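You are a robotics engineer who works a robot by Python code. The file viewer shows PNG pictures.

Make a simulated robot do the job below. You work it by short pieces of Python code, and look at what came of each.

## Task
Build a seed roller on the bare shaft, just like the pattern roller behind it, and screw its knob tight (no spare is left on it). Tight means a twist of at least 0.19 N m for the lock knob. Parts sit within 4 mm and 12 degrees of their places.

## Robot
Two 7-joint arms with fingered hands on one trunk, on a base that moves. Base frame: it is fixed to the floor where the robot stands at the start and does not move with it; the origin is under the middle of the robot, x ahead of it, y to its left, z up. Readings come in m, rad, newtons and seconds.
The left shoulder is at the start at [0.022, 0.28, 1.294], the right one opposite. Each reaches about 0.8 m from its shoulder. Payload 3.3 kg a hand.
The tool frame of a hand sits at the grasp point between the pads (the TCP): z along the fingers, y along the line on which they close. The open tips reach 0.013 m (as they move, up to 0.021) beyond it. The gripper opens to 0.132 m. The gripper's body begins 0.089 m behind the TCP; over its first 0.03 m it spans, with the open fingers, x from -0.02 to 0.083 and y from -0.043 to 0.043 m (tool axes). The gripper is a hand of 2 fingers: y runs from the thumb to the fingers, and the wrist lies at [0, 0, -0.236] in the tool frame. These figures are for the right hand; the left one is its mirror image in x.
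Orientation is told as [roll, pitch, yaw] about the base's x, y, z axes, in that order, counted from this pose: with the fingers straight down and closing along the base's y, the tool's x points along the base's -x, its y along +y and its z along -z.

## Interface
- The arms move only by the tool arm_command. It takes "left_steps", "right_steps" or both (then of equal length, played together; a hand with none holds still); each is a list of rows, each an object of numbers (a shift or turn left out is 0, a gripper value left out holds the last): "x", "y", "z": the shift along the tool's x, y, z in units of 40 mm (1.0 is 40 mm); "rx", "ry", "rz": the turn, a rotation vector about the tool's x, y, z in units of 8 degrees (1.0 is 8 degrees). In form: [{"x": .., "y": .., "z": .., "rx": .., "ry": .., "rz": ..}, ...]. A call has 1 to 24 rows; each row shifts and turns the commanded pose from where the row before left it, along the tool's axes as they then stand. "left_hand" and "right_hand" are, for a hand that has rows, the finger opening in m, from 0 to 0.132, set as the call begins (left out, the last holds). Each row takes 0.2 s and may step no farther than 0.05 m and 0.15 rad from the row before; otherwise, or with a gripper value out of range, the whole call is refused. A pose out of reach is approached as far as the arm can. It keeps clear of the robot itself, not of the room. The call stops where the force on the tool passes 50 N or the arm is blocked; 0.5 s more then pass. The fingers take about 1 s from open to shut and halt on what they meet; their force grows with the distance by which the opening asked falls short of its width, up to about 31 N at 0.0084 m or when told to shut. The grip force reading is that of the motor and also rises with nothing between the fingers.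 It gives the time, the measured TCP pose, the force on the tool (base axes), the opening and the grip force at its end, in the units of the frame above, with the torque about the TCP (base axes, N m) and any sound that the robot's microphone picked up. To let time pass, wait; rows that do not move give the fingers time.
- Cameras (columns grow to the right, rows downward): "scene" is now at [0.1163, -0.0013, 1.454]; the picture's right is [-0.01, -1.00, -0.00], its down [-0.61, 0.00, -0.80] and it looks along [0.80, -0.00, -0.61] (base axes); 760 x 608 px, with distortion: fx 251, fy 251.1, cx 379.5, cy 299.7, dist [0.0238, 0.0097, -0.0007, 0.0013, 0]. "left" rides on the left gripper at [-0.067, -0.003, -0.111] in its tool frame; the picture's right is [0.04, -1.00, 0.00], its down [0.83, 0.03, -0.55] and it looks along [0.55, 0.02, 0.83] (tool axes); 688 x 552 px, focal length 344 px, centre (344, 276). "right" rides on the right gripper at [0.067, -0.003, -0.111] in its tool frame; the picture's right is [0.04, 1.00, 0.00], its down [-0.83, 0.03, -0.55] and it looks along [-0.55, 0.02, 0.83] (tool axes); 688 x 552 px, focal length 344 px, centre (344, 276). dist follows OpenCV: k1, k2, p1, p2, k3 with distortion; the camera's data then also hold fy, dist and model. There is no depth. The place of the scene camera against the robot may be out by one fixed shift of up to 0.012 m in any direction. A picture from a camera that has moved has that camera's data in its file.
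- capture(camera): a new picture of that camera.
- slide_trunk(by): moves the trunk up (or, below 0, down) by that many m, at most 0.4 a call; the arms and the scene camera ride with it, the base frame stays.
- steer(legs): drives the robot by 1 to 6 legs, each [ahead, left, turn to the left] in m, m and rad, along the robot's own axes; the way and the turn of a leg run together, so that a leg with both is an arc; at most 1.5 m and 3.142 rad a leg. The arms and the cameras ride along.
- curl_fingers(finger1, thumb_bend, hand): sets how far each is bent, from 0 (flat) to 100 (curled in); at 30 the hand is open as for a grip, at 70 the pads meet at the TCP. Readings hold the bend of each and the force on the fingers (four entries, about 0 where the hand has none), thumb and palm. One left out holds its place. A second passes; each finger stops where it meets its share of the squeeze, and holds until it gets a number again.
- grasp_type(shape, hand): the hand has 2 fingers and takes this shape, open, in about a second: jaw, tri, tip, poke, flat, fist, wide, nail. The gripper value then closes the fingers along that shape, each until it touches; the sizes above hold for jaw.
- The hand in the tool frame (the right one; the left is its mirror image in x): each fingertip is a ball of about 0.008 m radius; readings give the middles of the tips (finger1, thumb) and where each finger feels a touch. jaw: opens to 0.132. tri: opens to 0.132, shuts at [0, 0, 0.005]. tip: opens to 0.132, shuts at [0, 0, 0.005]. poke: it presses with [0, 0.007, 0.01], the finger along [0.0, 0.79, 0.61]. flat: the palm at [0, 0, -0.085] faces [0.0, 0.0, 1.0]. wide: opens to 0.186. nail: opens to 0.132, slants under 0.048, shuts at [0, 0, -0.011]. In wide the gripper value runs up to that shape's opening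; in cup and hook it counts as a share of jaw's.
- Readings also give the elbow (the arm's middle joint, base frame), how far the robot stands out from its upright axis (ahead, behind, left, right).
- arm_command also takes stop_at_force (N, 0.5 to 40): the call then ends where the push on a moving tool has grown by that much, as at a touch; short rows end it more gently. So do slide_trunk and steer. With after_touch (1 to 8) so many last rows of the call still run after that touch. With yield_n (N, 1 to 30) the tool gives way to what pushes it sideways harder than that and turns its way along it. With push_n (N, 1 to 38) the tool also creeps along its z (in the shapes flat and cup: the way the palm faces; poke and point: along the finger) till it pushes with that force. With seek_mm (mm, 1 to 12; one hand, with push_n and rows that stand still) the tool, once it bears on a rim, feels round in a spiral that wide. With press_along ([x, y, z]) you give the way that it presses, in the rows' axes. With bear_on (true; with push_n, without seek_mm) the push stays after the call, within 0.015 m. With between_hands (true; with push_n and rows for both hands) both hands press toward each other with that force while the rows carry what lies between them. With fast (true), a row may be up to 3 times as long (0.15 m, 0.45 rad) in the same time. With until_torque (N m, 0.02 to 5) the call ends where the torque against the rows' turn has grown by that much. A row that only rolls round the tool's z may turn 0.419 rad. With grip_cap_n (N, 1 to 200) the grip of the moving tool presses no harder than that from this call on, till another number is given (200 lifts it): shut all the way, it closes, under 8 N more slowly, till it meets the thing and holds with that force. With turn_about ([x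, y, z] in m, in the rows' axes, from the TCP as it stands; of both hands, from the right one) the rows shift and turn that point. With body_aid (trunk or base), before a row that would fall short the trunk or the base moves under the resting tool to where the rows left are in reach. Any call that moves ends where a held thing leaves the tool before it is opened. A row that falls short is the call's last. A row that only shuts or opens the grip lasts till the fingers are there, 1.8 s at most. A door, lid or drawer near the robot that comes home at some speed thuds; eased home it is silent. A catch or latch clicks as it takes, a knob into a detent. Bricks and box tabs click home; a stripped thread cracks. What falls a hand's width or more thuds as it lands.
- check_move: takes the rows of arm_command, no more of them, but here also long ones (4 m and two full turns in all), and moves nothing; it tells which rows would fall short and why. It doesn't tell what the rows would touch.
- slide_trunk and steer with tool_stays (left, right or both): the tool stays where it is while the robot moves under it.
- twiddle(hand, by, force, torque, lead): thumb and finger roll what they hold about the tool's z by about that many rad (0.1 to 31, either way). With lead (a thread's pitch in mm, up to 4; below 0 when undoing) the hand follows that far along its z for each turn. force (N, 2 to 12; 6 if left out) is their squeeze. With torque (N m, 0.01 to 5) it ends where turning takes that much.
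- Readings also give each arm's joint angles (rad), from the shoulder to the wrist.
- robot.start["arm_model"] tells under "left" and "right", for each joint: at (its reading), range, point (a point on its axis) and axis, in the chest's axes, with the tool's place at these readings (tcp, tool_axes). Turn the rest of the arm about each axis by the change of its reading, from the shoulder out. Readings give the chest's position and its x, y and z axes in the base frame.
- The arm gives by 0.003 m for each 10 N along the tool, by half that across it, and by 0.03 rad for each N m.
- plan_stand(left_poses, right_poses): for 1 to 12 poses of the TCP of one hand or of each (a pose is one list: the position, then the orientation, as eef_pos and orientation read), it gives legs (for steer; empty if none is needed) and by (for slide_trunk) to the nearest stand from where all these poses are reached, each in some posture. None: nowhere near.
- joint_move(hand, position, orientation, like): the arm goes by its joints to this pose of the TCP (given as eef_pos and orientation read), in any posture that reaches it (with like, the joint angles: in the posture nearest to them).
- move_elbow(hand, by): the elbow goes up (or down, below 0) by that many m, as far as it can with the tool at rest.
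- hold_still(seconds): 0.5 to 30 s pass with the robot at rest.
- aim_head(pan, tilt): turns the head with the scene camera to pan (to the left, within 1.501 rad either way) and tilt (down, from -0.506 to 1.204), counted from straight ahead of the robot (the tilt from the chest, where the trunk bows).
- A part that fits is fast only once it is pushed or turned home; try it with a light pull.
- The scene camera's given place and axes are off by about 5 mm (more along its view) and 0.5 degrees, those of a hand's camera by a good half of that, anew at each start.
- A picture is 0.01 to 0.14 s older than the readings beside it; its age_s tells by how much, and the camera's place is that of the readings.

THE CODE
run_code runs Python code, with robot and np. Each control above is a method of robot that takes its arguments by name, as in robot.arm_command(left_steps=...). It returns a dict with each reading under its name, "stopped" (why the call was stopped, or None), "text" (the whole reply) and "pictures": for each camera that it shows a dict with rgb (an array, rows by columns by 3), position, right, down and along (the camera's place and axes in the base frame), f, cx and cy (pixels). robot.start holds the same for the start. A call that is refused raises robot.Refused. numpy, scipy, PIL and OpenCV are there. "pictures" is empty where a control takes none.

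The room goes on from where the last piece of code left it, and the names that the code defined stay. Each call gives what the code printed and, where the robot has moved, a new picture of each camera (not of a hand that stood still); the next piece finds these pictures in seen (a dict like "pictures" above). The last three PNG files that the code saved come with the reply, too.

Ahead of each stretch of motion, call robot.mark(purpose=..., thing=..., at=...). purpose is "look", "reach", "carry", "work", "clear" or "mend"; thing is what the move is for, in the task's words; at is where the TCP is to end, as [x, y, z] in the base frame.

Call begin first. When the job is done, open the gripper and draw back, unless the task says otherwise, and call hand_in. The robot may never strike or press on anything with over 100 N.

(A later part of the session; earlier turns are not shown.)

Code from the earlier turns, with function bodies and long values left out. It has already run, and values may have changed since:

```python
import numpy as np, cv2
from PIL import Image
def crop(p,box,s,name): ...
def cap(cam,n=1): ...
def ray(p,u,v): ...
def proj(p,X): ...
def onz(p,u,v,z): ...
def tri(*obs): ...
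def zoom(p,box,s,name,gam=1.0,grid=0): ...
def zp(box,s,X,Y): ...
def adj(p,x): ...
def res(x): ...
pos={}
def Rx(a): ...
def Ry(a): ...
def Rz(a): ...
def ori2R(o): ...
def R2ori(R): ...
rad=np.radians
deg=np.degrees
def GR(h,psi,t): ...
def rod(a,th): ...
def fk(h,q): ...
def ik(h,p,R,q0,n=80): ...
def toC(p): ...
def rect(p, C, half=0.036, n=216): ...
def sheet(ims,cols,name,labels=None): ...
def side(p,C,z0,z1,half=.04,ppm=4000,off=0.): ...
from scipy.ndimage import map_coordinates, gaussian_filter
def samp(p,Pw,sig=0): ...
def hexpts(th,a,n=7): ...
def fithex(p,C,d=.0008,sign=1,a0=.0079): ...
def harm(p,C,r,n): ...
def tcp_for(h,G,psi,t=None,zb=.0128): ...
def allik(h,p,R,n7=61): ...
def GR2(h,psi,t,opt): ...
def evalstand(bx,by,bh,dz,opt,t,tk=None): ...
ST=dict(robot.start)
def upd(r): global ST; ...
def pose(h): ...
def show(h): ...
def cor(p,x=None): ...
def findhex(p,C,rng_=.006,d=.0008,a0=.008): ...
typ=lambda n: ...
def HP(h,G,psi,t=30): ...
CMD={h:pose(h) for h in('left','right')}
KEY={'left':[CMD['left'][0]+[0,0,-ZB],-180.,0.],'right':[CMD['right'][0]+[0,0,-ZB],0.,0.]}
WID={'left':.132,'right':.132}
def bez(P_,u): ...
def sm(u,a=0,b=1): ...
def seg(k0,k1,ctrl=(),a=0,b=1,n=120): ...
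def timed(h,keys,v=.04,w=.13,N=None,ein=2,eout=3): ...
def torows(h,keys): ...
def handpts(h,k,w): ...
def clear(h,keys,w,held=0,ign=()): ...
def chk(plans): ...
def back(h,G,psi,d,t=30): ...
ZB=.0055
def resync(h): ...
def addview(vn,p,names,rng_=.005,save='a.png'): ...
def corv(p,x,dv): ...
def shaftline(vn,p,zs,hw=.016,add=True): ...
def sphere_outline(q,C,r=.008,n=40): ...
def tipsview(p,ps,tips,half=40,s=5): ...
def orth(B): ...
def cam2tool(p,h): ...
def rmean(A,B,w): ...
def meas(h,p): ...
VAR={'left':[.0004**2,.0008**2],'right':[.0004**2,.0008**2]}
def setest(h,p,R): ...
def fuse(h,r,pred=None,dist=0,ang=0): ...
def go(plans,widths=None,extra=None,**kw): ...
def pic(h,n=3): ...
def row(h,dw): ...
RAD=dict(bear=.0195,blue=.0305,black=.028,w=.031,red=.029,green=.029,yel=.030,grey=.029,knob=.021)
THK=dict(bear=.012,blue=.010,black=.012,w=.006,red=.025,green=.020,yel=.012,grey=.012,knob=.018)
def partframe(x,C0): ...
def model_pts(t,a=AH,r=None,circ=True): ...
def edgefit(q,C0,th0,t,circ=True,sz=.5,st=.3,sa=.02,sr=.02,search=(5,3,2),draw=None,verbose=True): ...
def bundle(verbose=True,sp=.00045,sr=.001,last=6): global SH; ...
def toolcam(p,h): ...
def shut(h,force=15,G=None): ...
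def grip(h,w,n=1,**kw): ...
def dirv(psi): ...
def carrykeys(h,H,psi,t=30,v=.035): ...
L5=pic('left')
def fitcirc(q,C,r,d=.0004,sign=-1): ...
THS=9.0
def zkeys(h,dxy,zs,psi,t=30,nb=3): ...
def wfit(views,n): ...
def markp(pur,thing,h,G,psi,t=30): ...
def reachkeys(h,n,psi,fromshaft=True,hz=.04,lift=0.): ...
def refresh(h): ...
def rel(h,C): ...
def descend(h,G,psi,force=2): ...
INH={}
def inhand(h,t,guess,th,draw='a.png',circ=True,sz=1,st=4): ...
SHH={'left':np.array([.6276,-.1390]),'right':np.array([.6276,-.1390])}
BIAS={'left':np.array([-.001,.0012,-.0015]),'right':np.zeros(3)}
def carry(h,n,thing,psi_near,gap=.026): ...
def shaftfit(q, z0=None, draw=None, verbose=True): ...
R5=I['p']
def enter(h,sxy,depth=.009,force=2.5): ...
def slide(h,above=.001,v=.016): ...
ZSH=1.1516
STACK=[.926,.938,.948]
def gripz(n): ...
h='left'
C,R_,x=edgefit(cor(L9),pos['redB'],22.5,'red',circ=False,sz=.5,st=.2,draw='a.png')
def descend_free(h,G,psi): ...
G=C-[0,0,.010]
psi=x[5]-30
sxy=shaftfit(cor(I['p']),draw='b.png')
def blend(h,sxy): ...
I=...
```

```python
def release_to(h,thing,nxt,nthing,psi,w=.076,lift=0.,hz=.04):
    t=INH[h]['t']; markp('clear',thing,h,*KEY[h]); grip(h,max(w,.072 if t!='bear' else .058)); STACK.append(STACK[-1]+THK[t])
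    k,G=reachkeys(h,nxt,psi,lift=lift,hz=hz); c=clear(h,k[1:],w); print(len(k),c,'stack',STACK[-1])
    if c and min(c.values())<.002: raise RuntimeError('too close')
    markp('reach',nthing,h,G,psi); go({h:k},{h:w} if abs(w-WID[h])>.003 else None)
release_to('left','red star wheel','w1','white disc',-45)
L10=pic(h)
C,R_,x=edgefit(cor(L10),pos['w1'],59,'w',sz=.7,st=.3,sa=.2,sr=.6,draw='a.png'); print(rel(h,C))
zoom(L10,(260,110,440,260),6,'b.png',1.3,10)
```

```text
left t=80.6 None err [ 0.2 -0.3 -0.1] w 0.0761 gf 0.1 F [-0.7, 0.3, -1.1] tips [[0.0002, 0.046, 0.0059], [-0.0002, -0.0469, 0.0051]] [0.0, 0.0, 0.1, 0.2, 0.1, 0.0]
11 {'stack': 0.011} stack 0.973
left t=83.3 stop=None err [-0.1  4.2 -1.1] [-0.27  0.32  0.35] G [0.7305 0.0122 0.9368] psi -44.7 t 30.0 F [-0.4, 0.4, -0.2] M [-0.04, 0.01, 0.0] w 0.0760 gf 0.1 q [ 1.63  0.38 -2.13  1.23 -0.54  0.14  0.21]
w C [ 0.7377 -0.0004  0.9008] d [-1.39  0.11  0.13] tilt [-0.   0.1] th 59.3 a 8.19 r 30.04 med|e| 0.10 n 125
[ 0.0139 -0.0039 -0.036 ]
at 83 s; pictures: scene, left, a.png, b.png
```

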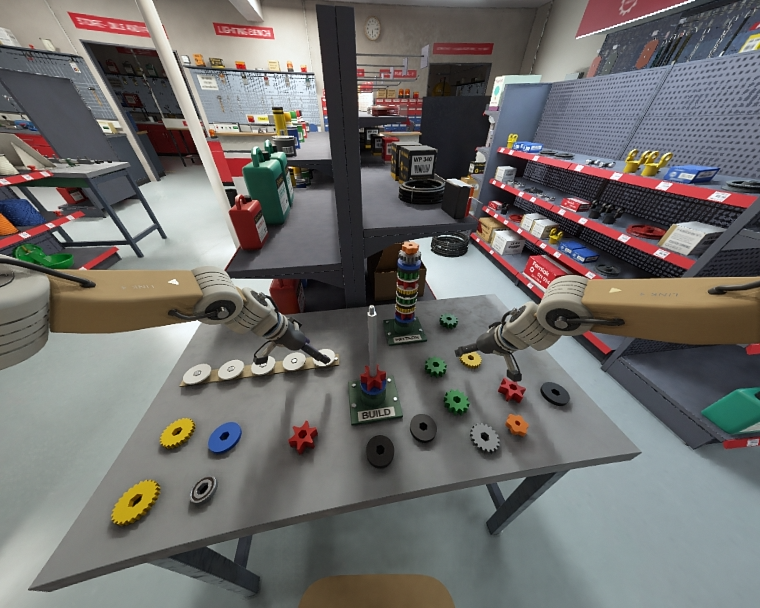

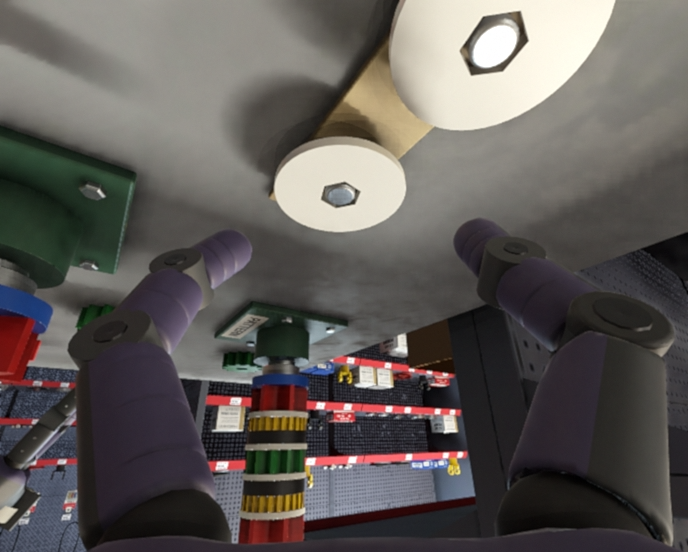

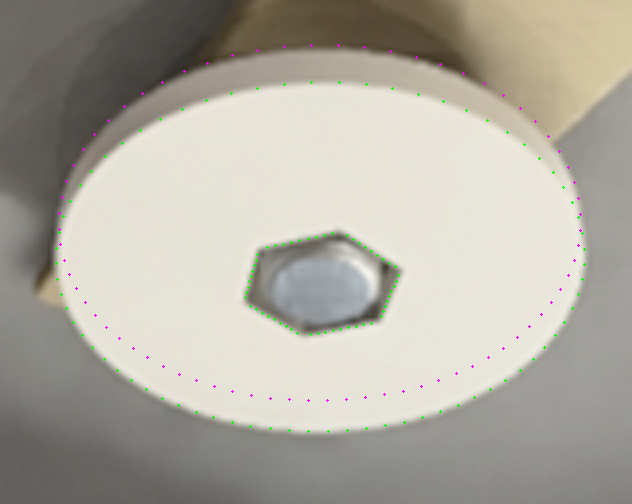

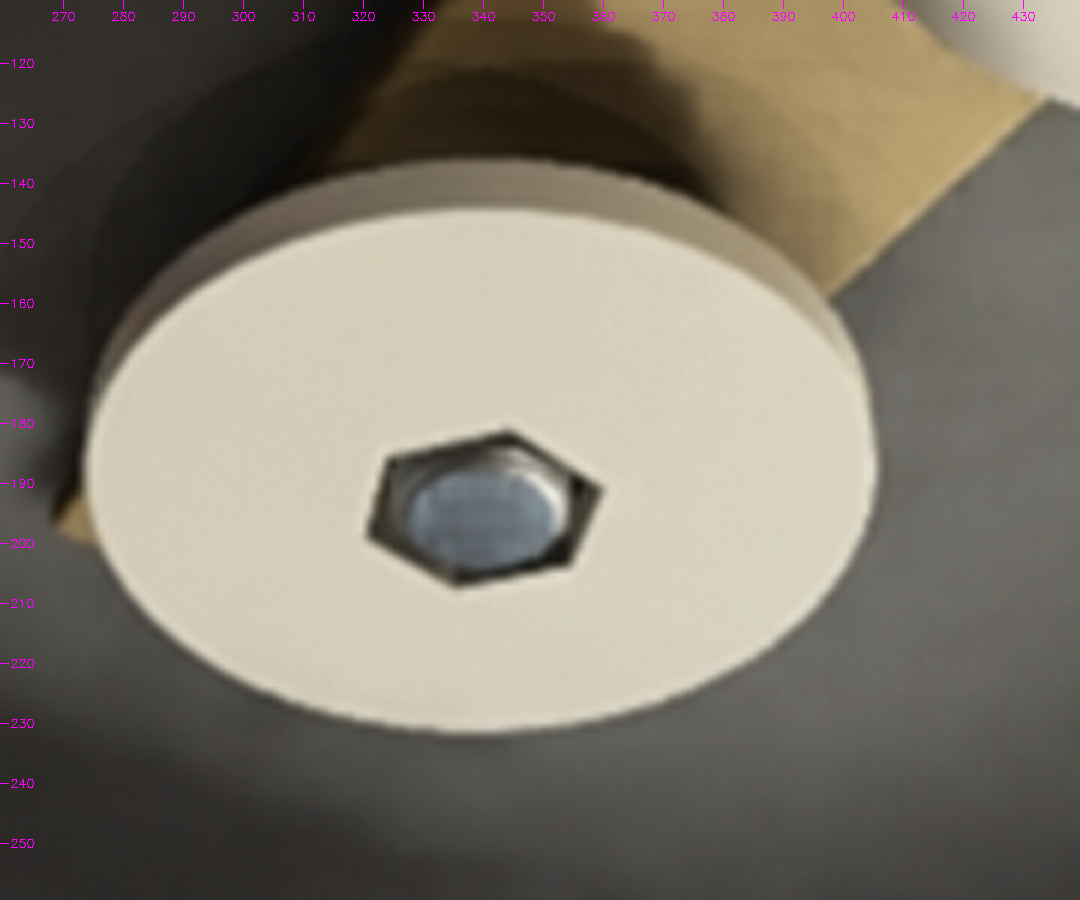

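```python
RAD['w']=.03003
def trim(h,I,zrel,tol=.0012,tolz=.0007):
    e=I['rel']-[0,0,zrel]
    if abs(e[0])>tol or abs(e[1])>2*tol or abs(e[2])>tolz:
        d=Rz(rad(KEY[h][1]))@e; go({h:[[KEY[h][0]+d*u,KEY[h][1],KEY[h][2]] for u in(.5,1)]}); return True
    return False
def touchinfo(h):
    R=Rz(rad(KEY[h][1])).T@CMD[h][1]
    for tp,tc in zip(ST[h+'_fingertips'],ST.get(h+'_touch',[])):
        if tc is not None and len(tc)==3 and not isinstance(tc,str): print('   ball',(R@(np.array(tp)-[0,0,ZB])*1e3).round(1),'touch',(R@(np.array(tc)-[0,0,ZB])*1e3).round(1))
descend_free(h,C-[0,0,.003],-45)
I=inhand(h,'w',[0,0,.003],59.3,sz=1.5,st=.3)
if trim(h,I,.003): I=inhand(h,'w',[0,0,.003],59.3,sz=1.5,st=.3)
grip(h,0.,grip_cap_n=9); touchinfo(h)
I=inhand(h,'w',I['rel'],59.3)
```

```text
left t=85.0 stop=None err [ 0.7 -2.4 -0.9] [ 0.25 -0.1  -0.12] G [ 0.7384 -0.0028  0.897 ] psi -45.1 t 29.9 F [-0.2, -0.3, -0.1] M [-0.01, -0.01, 0.01] w 0.0760 gf 0.0 q [ 1.52  0.29 -2.14  1.07 -0.49  0.15  0.17]
w C [ 0.7388 -0.0003  0.9008] d [0.39 2.51 0.87] tilt [-0.1  0. ] th 58.8 a 8.10 r 30.02 med|e| 0.14 n 126
   in hand [-1.5  2.   3.9] tilt roll,pitch [-0.1 -0.1]
left t=85.8 stop=None err [-1.9 -0.7  0.1] [ 0.02 -0.09  0.11] G [ 0.7369 -0.001   0.8979] psi -45.1 t 29.9 F [0.1, 0.9, -0.3] M [0.0, 0.0, -0.02] w 0.0760 gf 0.1 q [ 1.52  0.3  -2.14  1.09 -0.49  0.14  0.17]
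w C [ 0.7384 -0.001   0.9005] d [ 1.52 -0.04 -0.41] tilt [-0.1  0.1] th 59.4 a 8.10 r 30.02 med|e| 0.15 n 125
   in hand [1.1 1.  2.6] tilt roll,pitch [-0.1 -0. ]
left t=87.9 None err [0.2 0.6 0.7] w 0.0538 gf 9.3 F [-0.3, 0.3, 0.4] tips [[0.0001, 0.0359, 0.0053], [-0.0001, -0.0348, 0.0044]] [8.6, 0.0, 0.1, 0.1, 8.5, 0.0]
   ball [ -0.  -35.9   0.2] touch [ -0.7 -30.9   0. ]
   ball [-0.6 34.8  0.9] touch [ 0.1 29.2  0.4]
w C [ 0.7375 -0.0016  0.9006] d [-0.99 -0.92 -0.28] tilt [0.1 0.8] th 57.5 a 8.10 r 30.03 med|e| 0.18 n 120
   in hand [ 1.  -0.3  2.3] tilt roll,pitch [-0.5  0.7]
at 88 s; pictures: scene, left, a.png
```

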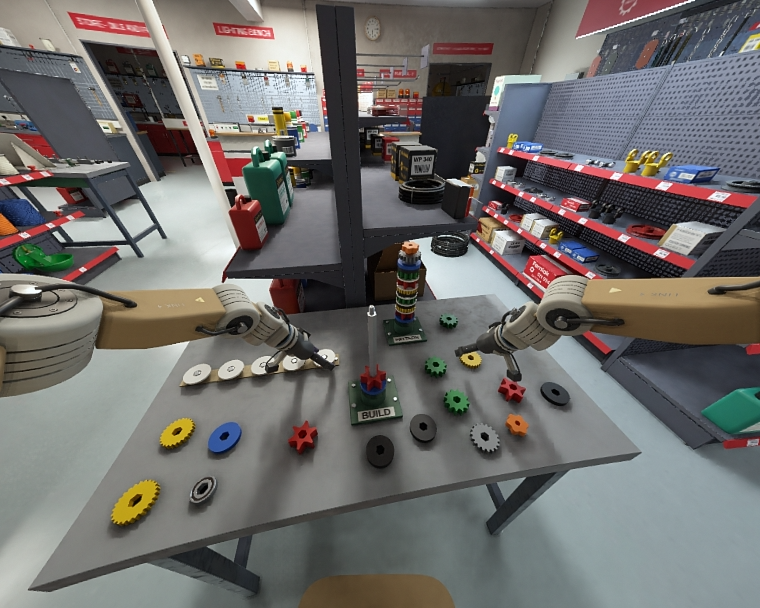

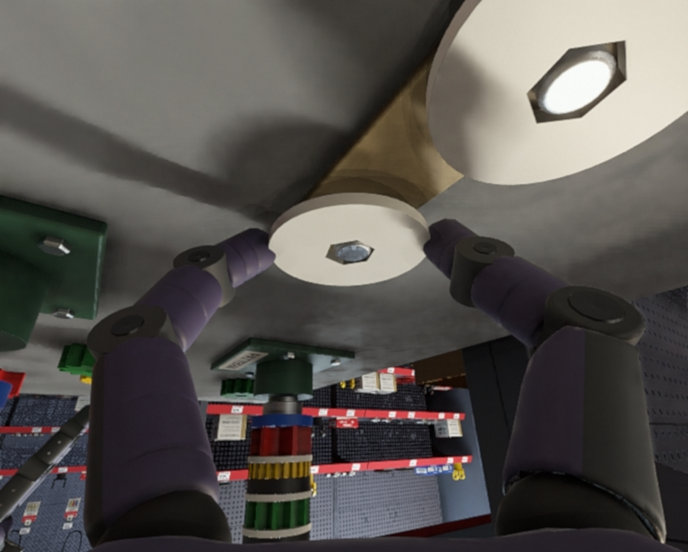

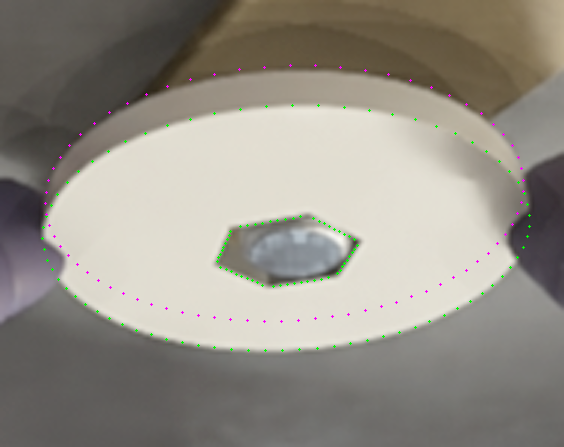

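```python
BIAS['left']=np.array([-.0005,.0015,0])
carry('left','w1','white disc',-35,gap=.028); touchinfo(h)
I=inhand(h,'w',I['rel'],9)
sxy=shaftfit(cor(I['p']),draw='b.png'); print((sxy-I['C'][:2])*1e3)
```

```text
15 psi -33.5 {'shaft': 0.015}
left t=91.7 stop=None err [ 1.2 -0.6  2.2] [-0.01  0.03  0.13] G [ 0.6286 -0.1403  1.2014] psi -33.4 t 30.0 F [0.2, 0.3, 0.3] M [0.04, 0.0, 0.02] w 0.0538 gf 9.2 q [ 2.25  0.1  -1.79  1.58 -1.09  0.23  1.02]
   >> left_touch: [[0.0001, 0.0315, 0.0049], [-0.0003, -0.0286, 0.0055]]
   ball [ -0.  -35.9   0.2] touch [ -0.2 -31.5   0.6]
   ball [-0.6 34.8  0.9] touch [-0.3 28.6 -0.2]
w C [ 0.6294 -0.141   1.2039] d [0.1  0.07 0.24] tilt [0.1 1.1] th 8.7 a 8.09 r 30.03 med|e| 0.28 n 118
   in hand [ 1.1 -0.2  2.5] tilt roll,pitch [-0.5  0.9]
shaft [ 0.6284 -0.1393] R 9.09 th 8.9 dz 0.00 n 38
[-0.9689  1.7199]
at 92 s; pictures: scene, left, a.png, b.png
```

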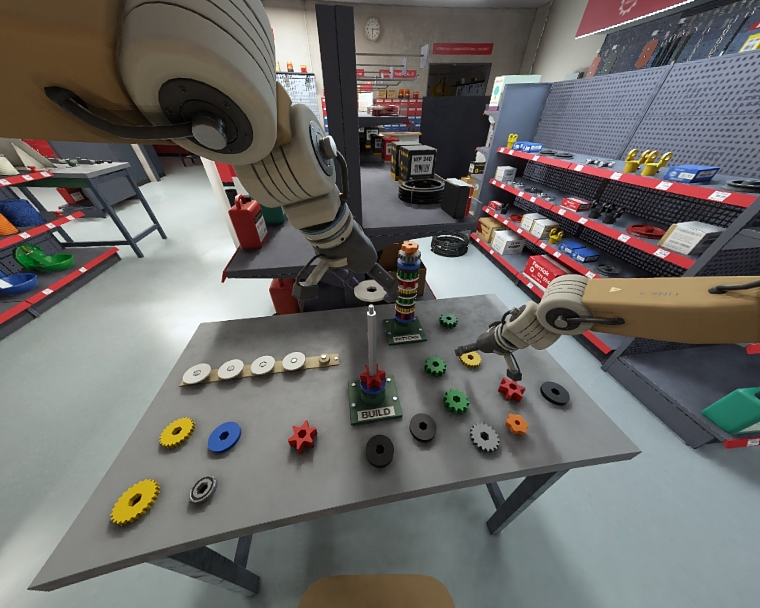

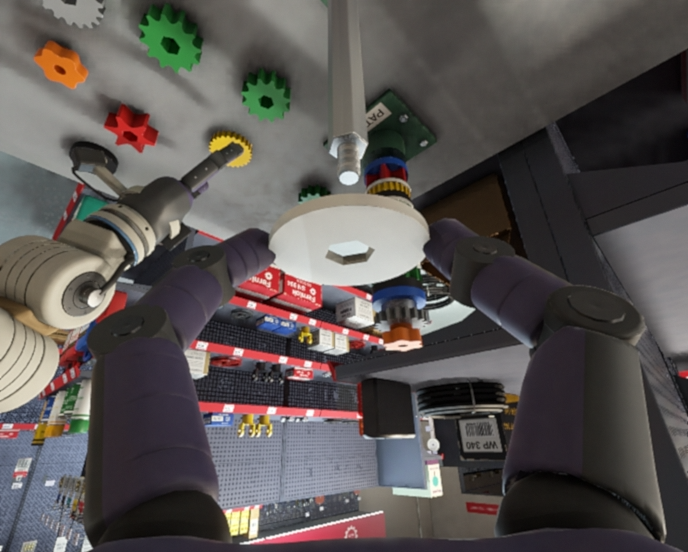

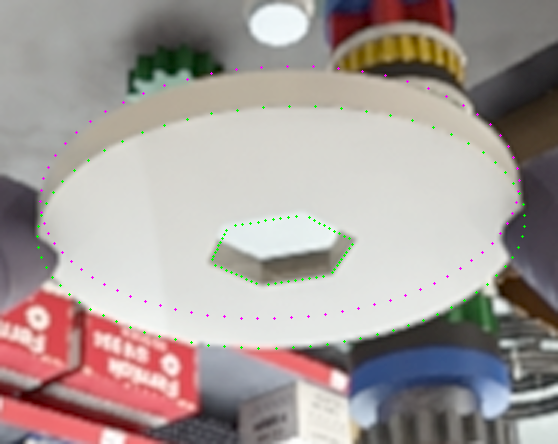

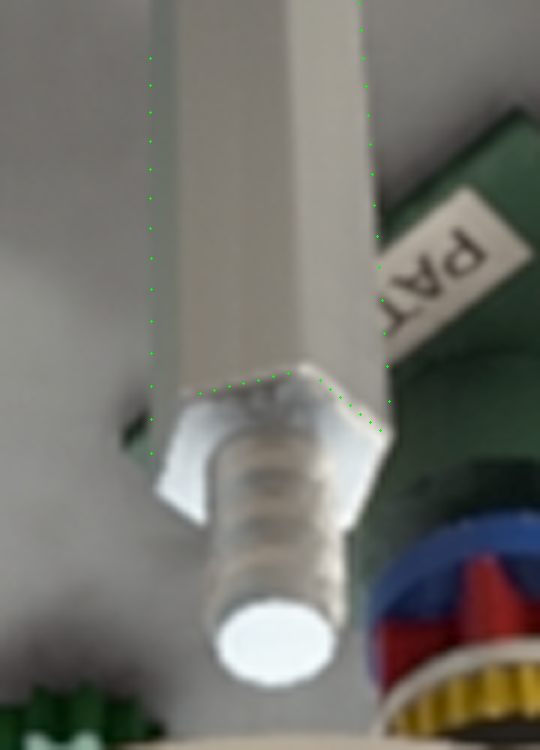

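```python
SHH['left']=np.array([.6280,-.1390])
PRE={'left':np.array([-.0007,.0005]),'right':np.array([.0003,.0003])}
if enter(h,blend(h,sxy)+PRE[h],depth=.007,force=2):
    touchinfo(h); slide(h,.001); touchinfo(h)
I=inhand(h,'w',I['rel'],9)
```

```text
left t=95.1 stop=None err [-0.3  1.2  0.1] [-0.05  0.02 -0.29] G [ 0.6266 -0.1371  1.1466] psi -33.4 t 30.0 F [-0.5, 0.4, 0.0] M [-0.02, 0.0, 0.0] w 0.0535 gf 9.2 q [ 2.13  0.11 -1.82  1.67 -1.04  0.08  1.06]
   >> left_touch: [[0.0001, 0.0311, 0.0049], [-0.0004, -0.0292, 0.0048]]
   bottom at 1.1441
   ball [ -0.  -35.9   0.3] touch [ -0.2 -31.1   0.6]
   ball [-0.6 34.8  0.9] touch [-0.7 29.2  0.4]
left t=98.3 stop=None err [ 1.2 -0.  -1.6] [-0.01  0.01  0.04] G [ 0.6276 -0.1371  0.9751] psi -33.4 t 30.0 F [0.0, 0.1, -0.9] M [0.0, 0.0, -0.03] w 0.0535 gf 9.2 q [ 1.74  0.07 -2.    1.64 -0.85 -0.3   0.96]
   >> left_touch: [[-0.0004, 0.0308, 0.005], [0.0, -0.0281, 0.0058]]
   ball [ -0.  -35.9   0.2] touch [ -0.6 -30.8   0.2]
   ball [-0.5 34.1  0.6] touch [ 0.1 28.1 -0.3]
w C [ 0.6282 -0.1378  0.9777] d [-0.24  0.09  0.1 ] tilt [-0.9 -0.2] th 8.5 a 8.10 r 30.03 med|e| 0.47 n 81
   in hand [ 0.8 -0.3  2.6] tilt roll,pitch [-0.6 -0.7]
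at 98 s; pictures: scene, left, a.png
```

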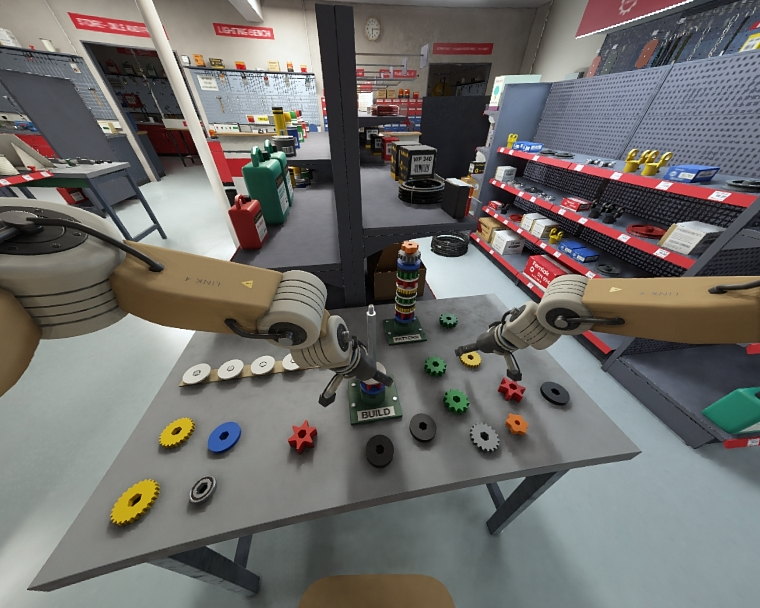

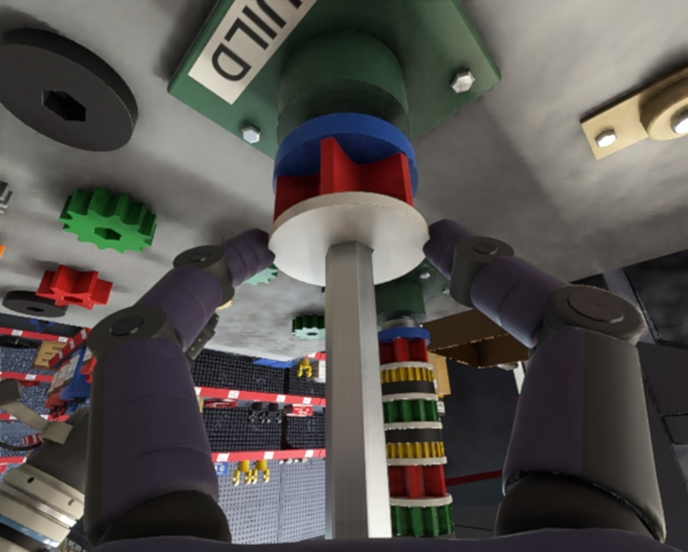

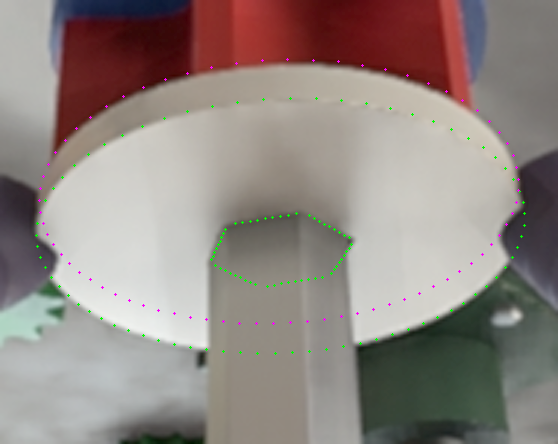

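```python
release_to('left','white disc','w2','white disc',-50)
h='right'; refresh(h); p=pic(h)
C,R_,x=edgefit(cor(p),pos['yelC'],45,'yel',circ=False,sz=.5,st=.2,draw='a.png'); print(rel(h,C),harm(cor(p),C,.028,24))
Image.fromarray(rect(cor(p),C,n=720)).save('b.png')
```

```text
left t=99.2 None err [ 0.4  0.2 -0. ] w 0.0771 gf 0.1 F [0.2, 0.2, -0.6] tips [[-0.0004, 0.0474, 0.0047], [0.0004, -0.0479, 0.0053]] [0.0, 0.0, 0.0, 0.1, 0.0, 0.0]
13 {'stack': 0.012} stack 0.978
left t=102.9 stop=None err [0.2 0.8 0.7] [ 0.03 -0.15  0.17] G [0.7196 0.0882 0.9386] psi -49.8 t 30.1 F [0.1, -0.3, 0.2] M [0.01, -0.01, 0.0] w 0.0766 gf 0.0 q [ 1.66  0.57 -2.16  1.27 -0.52  0.25 -0.  ]
yel C [ 0.7405 -0.4113  0.8923] d [0.01 0.83 0.09] tilt [-0.   0.1] th 45.0 a 8.08 r 30.00 med|e| 0.10 n 54
[ 0.0113  0.0013 -0.0371] (np.float64(14.9), np.float64(30.2))
at 103 s; pictures: scene, left, a.png, b.png
```

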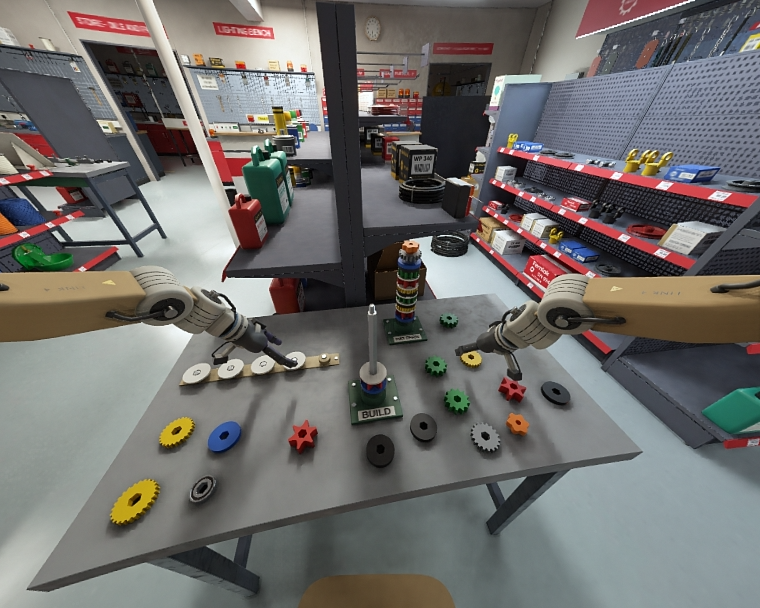

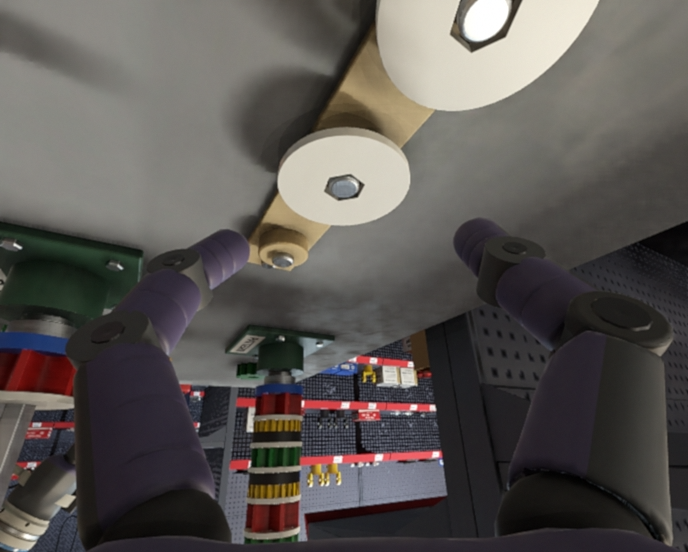

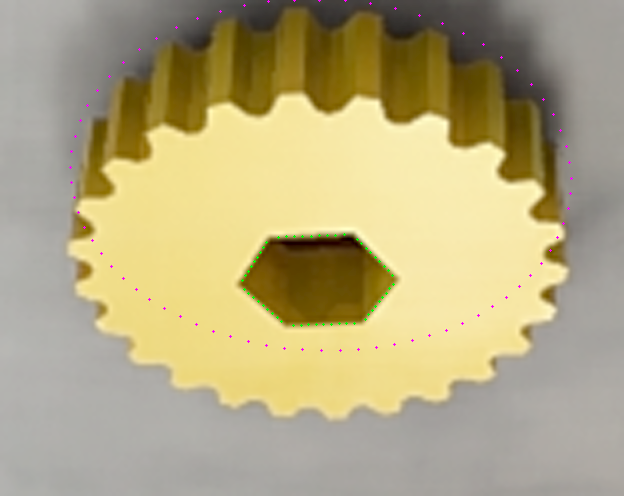

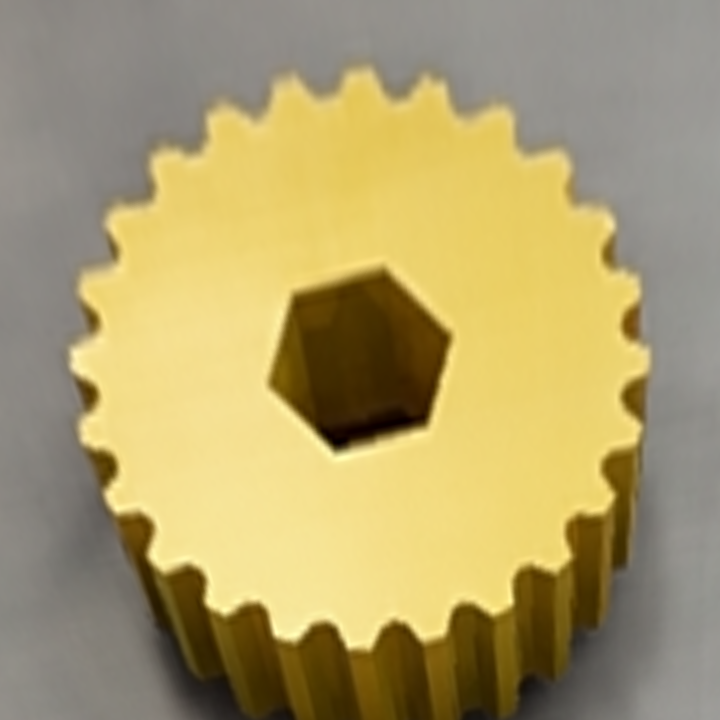

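```python
RAD['yel']=.029
def descend_touch(h,C,t,psi,w=None,force=2.5):
    G=np.r_[C[:2],C[2]-THK[t]+.0095]
    k=timed(h,seg(KEY[h],[G+[0,0,.003],psi,30],[G+[0,0,.022]]),v=.009,ein=1,eout=1)
    k+=[[G+[0,0,z],psi,30] for z in(.0018,.0008,0,-.0008,-.0016,-.0024,-.0032,-.004)]
    return go({h:k},{h:w} if w else None,stop_at_force=force)
markp('reach','yellow wheel',h,np.r_[C[:2],.8895],7.5)
descend_touch(h,C,'yel',7.5,.069); touchinfo(h)
I=inhand(h,'yel',[0,0,.0025],45,circ=False,sz=.5,st=.3)
if np.abs(I['rel'][:2]).max()<.003:
    grip(h,0.,grip_cap_n=10); touchinfo(h)
    I=inhand(h,'yel',I['rel'],45,circ=False,sz=.4,st=2)
```

```text
right t=106.1 stop=stopped in row 11 (right hand): the force on the tool changed by as much as was asked; the commanded pose now lies on the row's line, as far along as the tool got err [0. 0. 0.] [0. 0. 0.] G [ 0.742  -0.4106  0.8897] psi 7.2 t 30.0 F [-0.1, -0.2, 1.0] M [0.01, -0.05, -0.01] w 0.0696 gf 0.1 q [ 1.54  0.49 -2.12  1.28 -0.6  -0.22  0.69]
   >> right_touch: [[0.0049, 0.0437, 0.0148], -]
   ball [ 0.8 43.   0.3] touch [  0.4  43.8 -10.3]
yel C [ 0.7389 -0.4113  0.8923] d [-3.17 -0.7   0.14] tilt [0.  0.2] th 45.0 a 8.08 r 29.00 med|e| 0.06 n 54
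   in hand [-3.2 -0.3  2.6] tilt roll,pitch [0.  0.2]
at 106 s; pictures: scene, right, a.png
```

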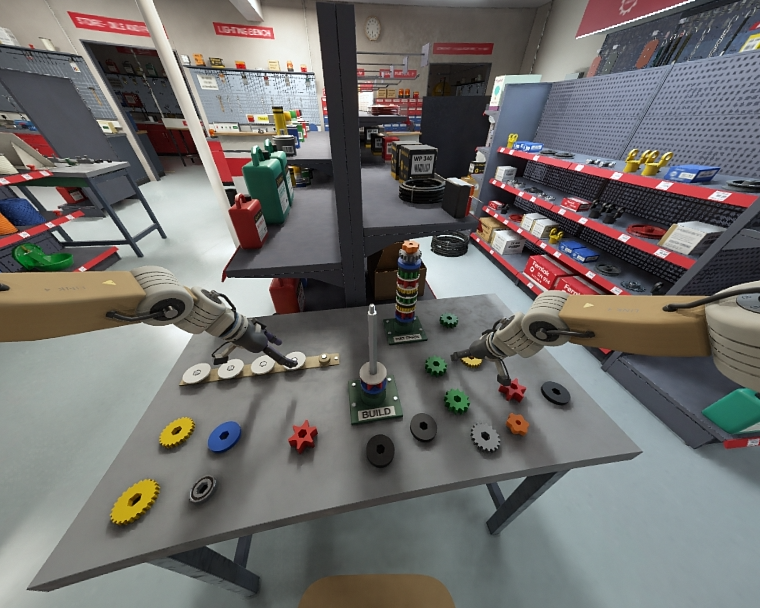

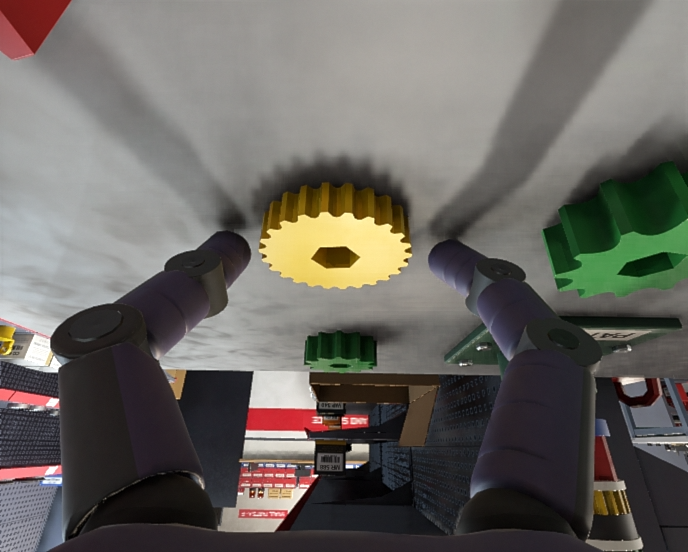

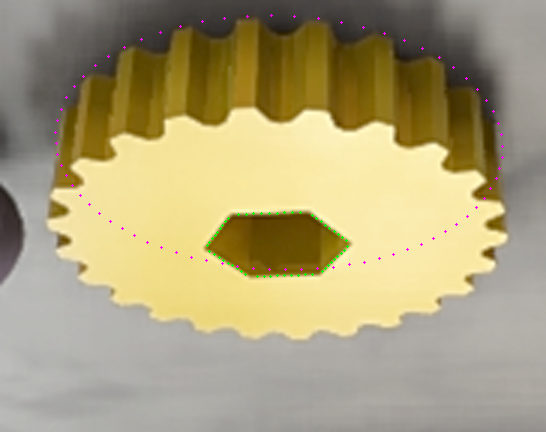

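```python
def shiftgrip(h,I,force,dz=0.,tol=.002):
    e=np.r_[I['rel'][:2],0]*np.array([abs(I['rel'][0])>tol,abs(I['rel'][1])>1.5*tol,0]); e[2]=dz
    if np.abs(e).max()>0:
        d=Rz(rad(KEY[h][1]))@e; rows=[row(h,d),dict(x=0,y=0,z=0)]
        r=upd(robot.arm_command(**{h+'_steps':rows,h+'_hand':0.},grip_cap_n=force)); WID[h]=0
        VAR[h][0]+=.001**2; fuse(h,r,(CMD[h][0]+d,CMD[h][1])); print(h,'shifted',(e*1e3).round(1),'t',r['time'],'w',r[h+'_gripper_width'],'gf',r[h+'_grip_force'],'F',r[h+'_ft_force'])
        if r[h+'_grip_force']<.8*force: grip(h,0.,grip_cap_n=force)
    else: grip(h,0.,grip_cap_n=force)
    touchinfo(h); return I['rel']-e
g=shiftgrip(h,I,10)
I=inhand(h,'yel',g,45,circ=False,sz=.4,st=2)
```

```text
right shifted [-3.2 -0.   0. ] t 107.0 w 0.0537 gf 2.8 F [0.3, 0.2, 2.3]
right t=107.6 None err [-0.3 -1.  -0.2] w 0.0516 gf 9.8 F [-0.2, -0.5, 2.7] tips [[0.0004, 0.0352, 0.0051], [-0.0002, -0.0323, 0.0042]] [9.3, 0.1, 0.1, 0.0, 10.1, 0.1]
   ball [-0.5 35.2  0.3] touch [-0.6 30.   0.5]
   ball [ -0.5 -32.3   1.1] touch [ -0.8 -28.1  -0.7]
yel C [ 0.7388 -0.4094  0.8927] d [0.03 3.4  0.6 ] tilt [ 0.9 -0. ] th 49.1 a 8.09 r 29.00 med|e| 0.23 n 51
   in hand [0.5 3.1 3.2] tilt roll,pitch [ 0.8 -0.1]
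at 108 s; pictures: scene, right, a.png
```

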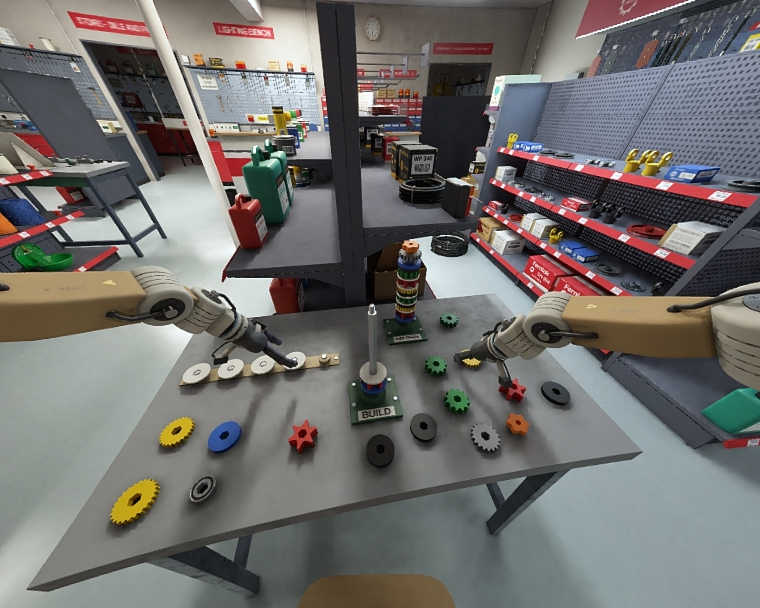

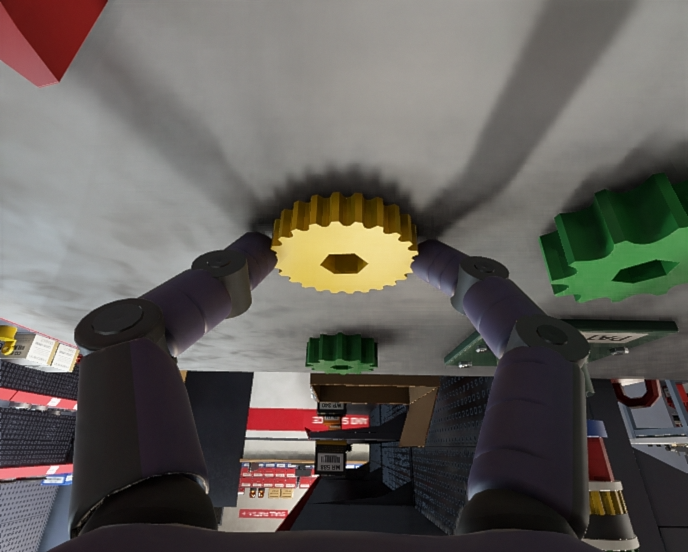

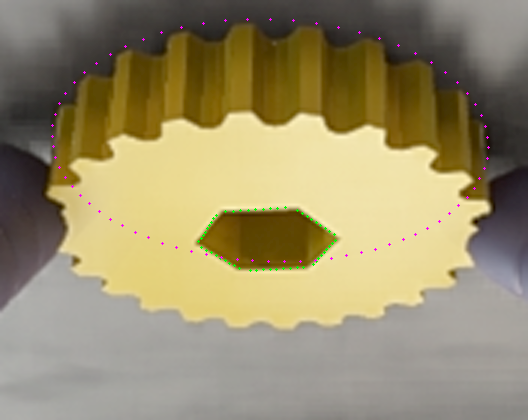

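```python
def robustfit(q,C0,th,t,circ,sz,st,draw):
    C,R_,x=edgefit(q,C0,th,t,circ=circ,sz=sz,st=min(st,1),search=(9,6,3),verbose=False)
    C1=np.r_[C[:2],C0[2]]; o=q['position']; C1=o+(C-o)*(C0[2]-o[2])/(C[2]-o[2])
    return edgefit(q,C1,x[5],t,circ=circ,sz=sz,st=st,search=(4,3,2,2),draw=draw)
def inhand(h,t,guess,th,draw='a.png',circ=None,sz=None,st=3):
    circ=t in('w','blue','black','bear') if circ is None else circ; sz=sz or (1 if circ else .4)
    p=pic(h); C,R_,x=robustfit(cor(p),KEY[h][0]+Rz(rad(KEY[h][1]))@np.array(guess),th,t,circ,sz,st,draw)
    INH[h]=dict(rel=rel(h,C),dth=x[5]-KEY[h][1],t=t,tilt=Rz(rad(KEY[h][1]))[:2,:2].T@x[3:5],p=p,C=C,th=x[5])
    print('   in hand',(INH[h]['rel']*1e3).round(1),'tilt roll,pitch',INH[h]['tilt'].round(1)); return INH[h]
I=inhand(h,'yel',[.0005,.002,.003],46,draw='c.png')
carry(h,'yelC','yellow wheel',32,gap=.024); touchinfo(h)
I=inhand(h,'yel',I['rel'],9)
sxy=shaftfit(cor(I['p']),draw='b.png'); print((sxy-I['C'][:2])*1e3)
```

```text
yel C [ 0.739  -0.4094  0.8927] d [-0.34 -0.05  0.19] tilt [0.4 0.7] th 45.0 a 8.08 r 29.00 med|e| 0.06 n 54
   in hand [0.6 3.1 3.2] tilt roll,pitch [0.4 0.7]
18 psi 31.2 {'shaft': 0.019}
right t=111.5 stop=None err [-1.8  1.1  0.4] [ 0.07  0.09 -0.03] G [ 0.6269 -0.1409  1.2018] psi 31.2 t 30.0 F [0.8, -0.2, -0.3] M [0.0, -0.04, 0.03] w 0.0507 gf 9.7 q [ 2.21  0.07 -1.71  1.54 -1.18  0.19  1.04]
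   >> right_touch: [[0.0, 0.03, 0.0052], [0.0, -0.0257, 0.0049]]
   ball [-0.5 35.2  0.2] touch [-0.1 30.   0.3]
   ball [ -0.4 -32.1   0.2] touch [ -0.3 -25.7   0.5]
yel C [ 0.6257 -0.138   1.2049] d [ 0.04  0.02 -0.03] tilt [-0.5  0.4] th 9.1 a 8.08 r 29.00 med|e| 0.08 n 54
   in hand [0.5 3.1 3.2] tilt roll,pitch [-0.3  0.6]
shaft [ 0.6293 -0.1368] R 9.04 th 9.0 dz -0.00 n 36
[3.5116 1.1944]
at 112 s; pictures: scene, right, c.png, a.png, b.png
```

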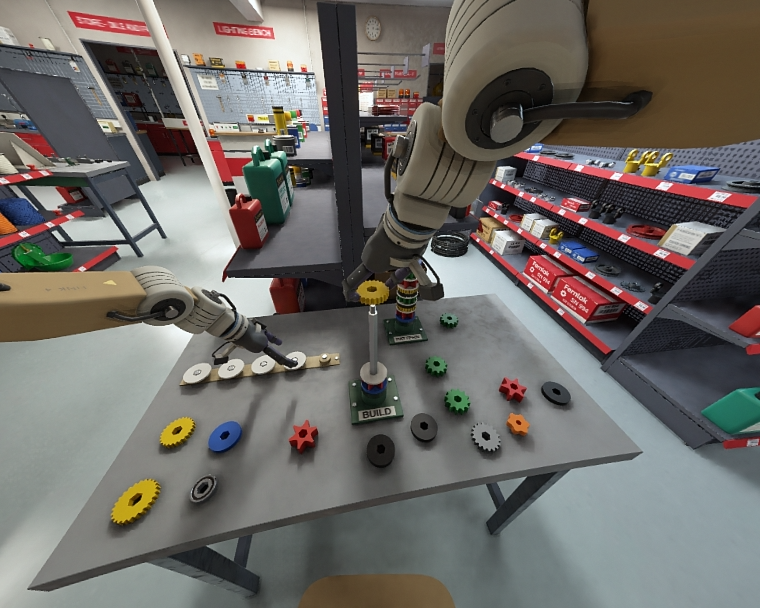

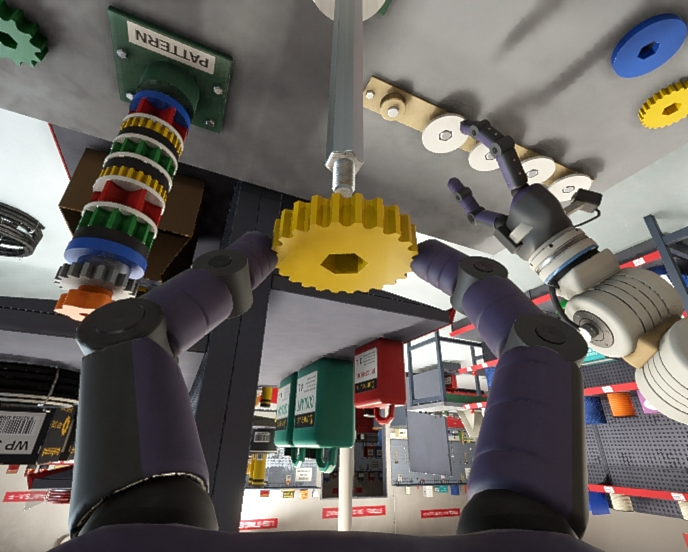

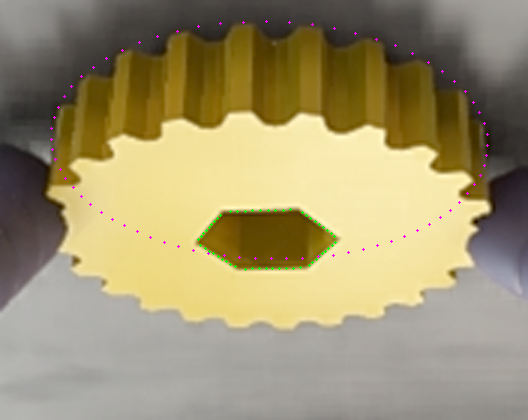

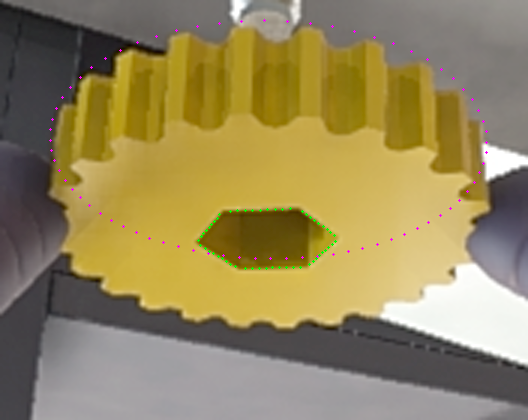

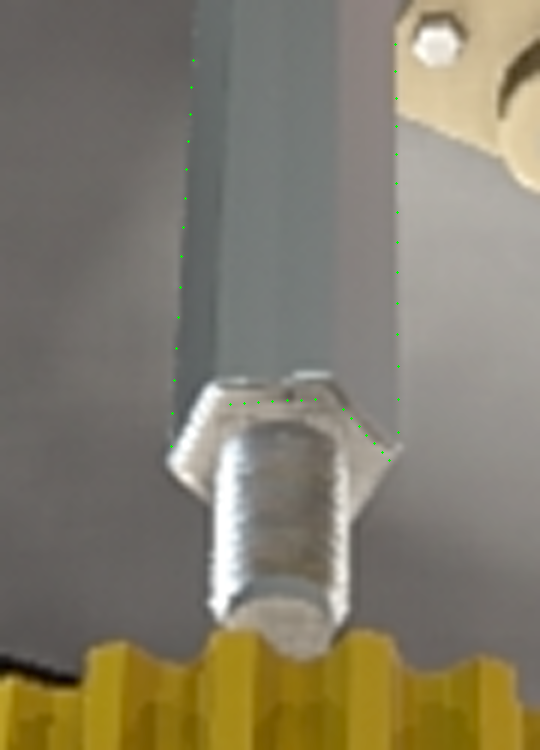

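```python
SH=np.array([.6279,-.1389])
def shaftfit(q,draw=None,verbose=True):
    im=np.sqrt(gaussian_filter(q['rgb'].astype(float),(.6,.6,0))+8); cam=q['position']
    d0=SH-cam[:2]; d0/=np.linalg.norm(d0); l0=np.array([-d0[1],d0[0]]); az=deg(np.arctan2(d0[1],d0[0])); a6=THS+60*np.arange(6)-az
    ii=(np.argmax(np.sin(rad(a6))),np.argmin(np.sin(rad(a6))),[i for i in range(6) if np.cos(rad(a6[i]+30))<-.45])
    def model(x):
        c=SH+(x[0]*d0+x[1]*l0)*1e-3; an=rad(THS+60*np.arange(6)); V=np.c_[c[0]+x[2]*1e-3*np.cos(an),c[1]+x[2]*1e-3*np.sin(an),np.full(6,ZSH)]; A=[];B=[]
        for i in ii[:2]:
            for dz in np.linspace(.004,.05,14): A.append(V[i]-[0,0,dz]); B.append([0,0,1])
        for i in ii[2]:
            e=V[(i+1)%6]-V[i]
            for u in np.linspace(.15,.85,7): A.append(V[i]+u*e); B.append(e/np.linalg.norm(e))
        A=np.array(A); uv=proj(q,A); tv=proj(q,A+1e-4*np.array(B))-uv; tv/=np.linalg.norm(tv,axis=1)[:,None]
        return uv,np.c_[-tv[:,1],tv[:,0]]
    f=lambda U:np.stack([map_coordinates(im[:,:,c],[U[...,1],U[...,0]],order=1,mode='nearest') for c in range(3)],-1)
    def g(x):
        uv,n_=model(x); return np.sqrt(np.linalg.norm(f(uv+.6*n_)-f(uv-.6*n_),axis=1))
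    lat,Rr=max(((b,r_) for b in np.arange(-3,3.01,.1) for r_ in(8.9,9.05,9.2)),key=lambda v:g([0,v[0],v[1]])[:28].mean())
    al=np.arange(-3,3.01,.1); sc=np.array([g([a,lat,Rr])[28:].mean() for a in al]); a=al[(sc*np.exp(-.5*(al/2.)**2)).argmax()]
    au=np.clip(a,-1.2,1.2)*.5; c=SH+(au*d0+lat*l0)*1e-3
    if verbose: print('shaft along %.1f (used %.1f) lateral %.1f R %.2f'%(a,au,lat,Rr),c)
    if draw:
        cc=proj(q,np.r_[SH,ZSH])[0].astype(int); box=(cc[0]-45,max(cc[1]-45,0),cc[0]+45,cc[1]+50); z=zoom(q,box,5,None,.8)
        for u,v in model([au,lat,Rr])[0]: cv2.circle(z,(int((u-box[0]+.5)*5),int((v-box[1]+.5)*5)),1,(0,255,0),-1)
        Image.fromarray(z).save(draw)
    return c
for p_ in(L5,R5): shaftfit(cor(p_))
sxy=shaftfit(cor(I['p']),draw='b.png'); print((sxy-I['C'][:2])*1e3)
PRE={'left':np.array([-.0003,0]),'right':np.array([.0003,.0003])}
if enter(h,sxy+PRE[h],force=2):
    touchinfo(h); slide(h,.001); touchinfo(h)
```

```text
shaft along 0.0 (used 0.0) lateral 0.2 R 9.20 [ 0.628  -0.1388]
shaft along 0.2 (used 0.1) lateral -0.5 R 9.05 [ 0.6282 -0.1393]
shaft along 0.6 (used 0.3) lateral 1.0 R 8.90 [ 0.6276 -0.1379]
[1.8888 0.1236]
right t=114.5 stop=stopped in row 12 (right hand): the force on the tool changed by as much as was asked; the commanded pose now lies on the row's line, as far along as the tool got err [0. 0. 0.] [0. 0. 0.] G [ 0.6297 -0.1391  1.1612] psi 31.2 t 30.0 F [-1.3, -0.1, 0.4] M [-0.06, 0.02, -0.01] w 0.0506 gf 10.1 q [ 2.14  0.06 -1.77  1.59 -1.12  0.1   1.07]
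   >> right_touch: [[-0.0001, 0.0299, 0.0051], [0.0002, -0.0262, 0.005]]
   bottom at 1.1524
at 114 s; pictures: scene, right, b.png
```

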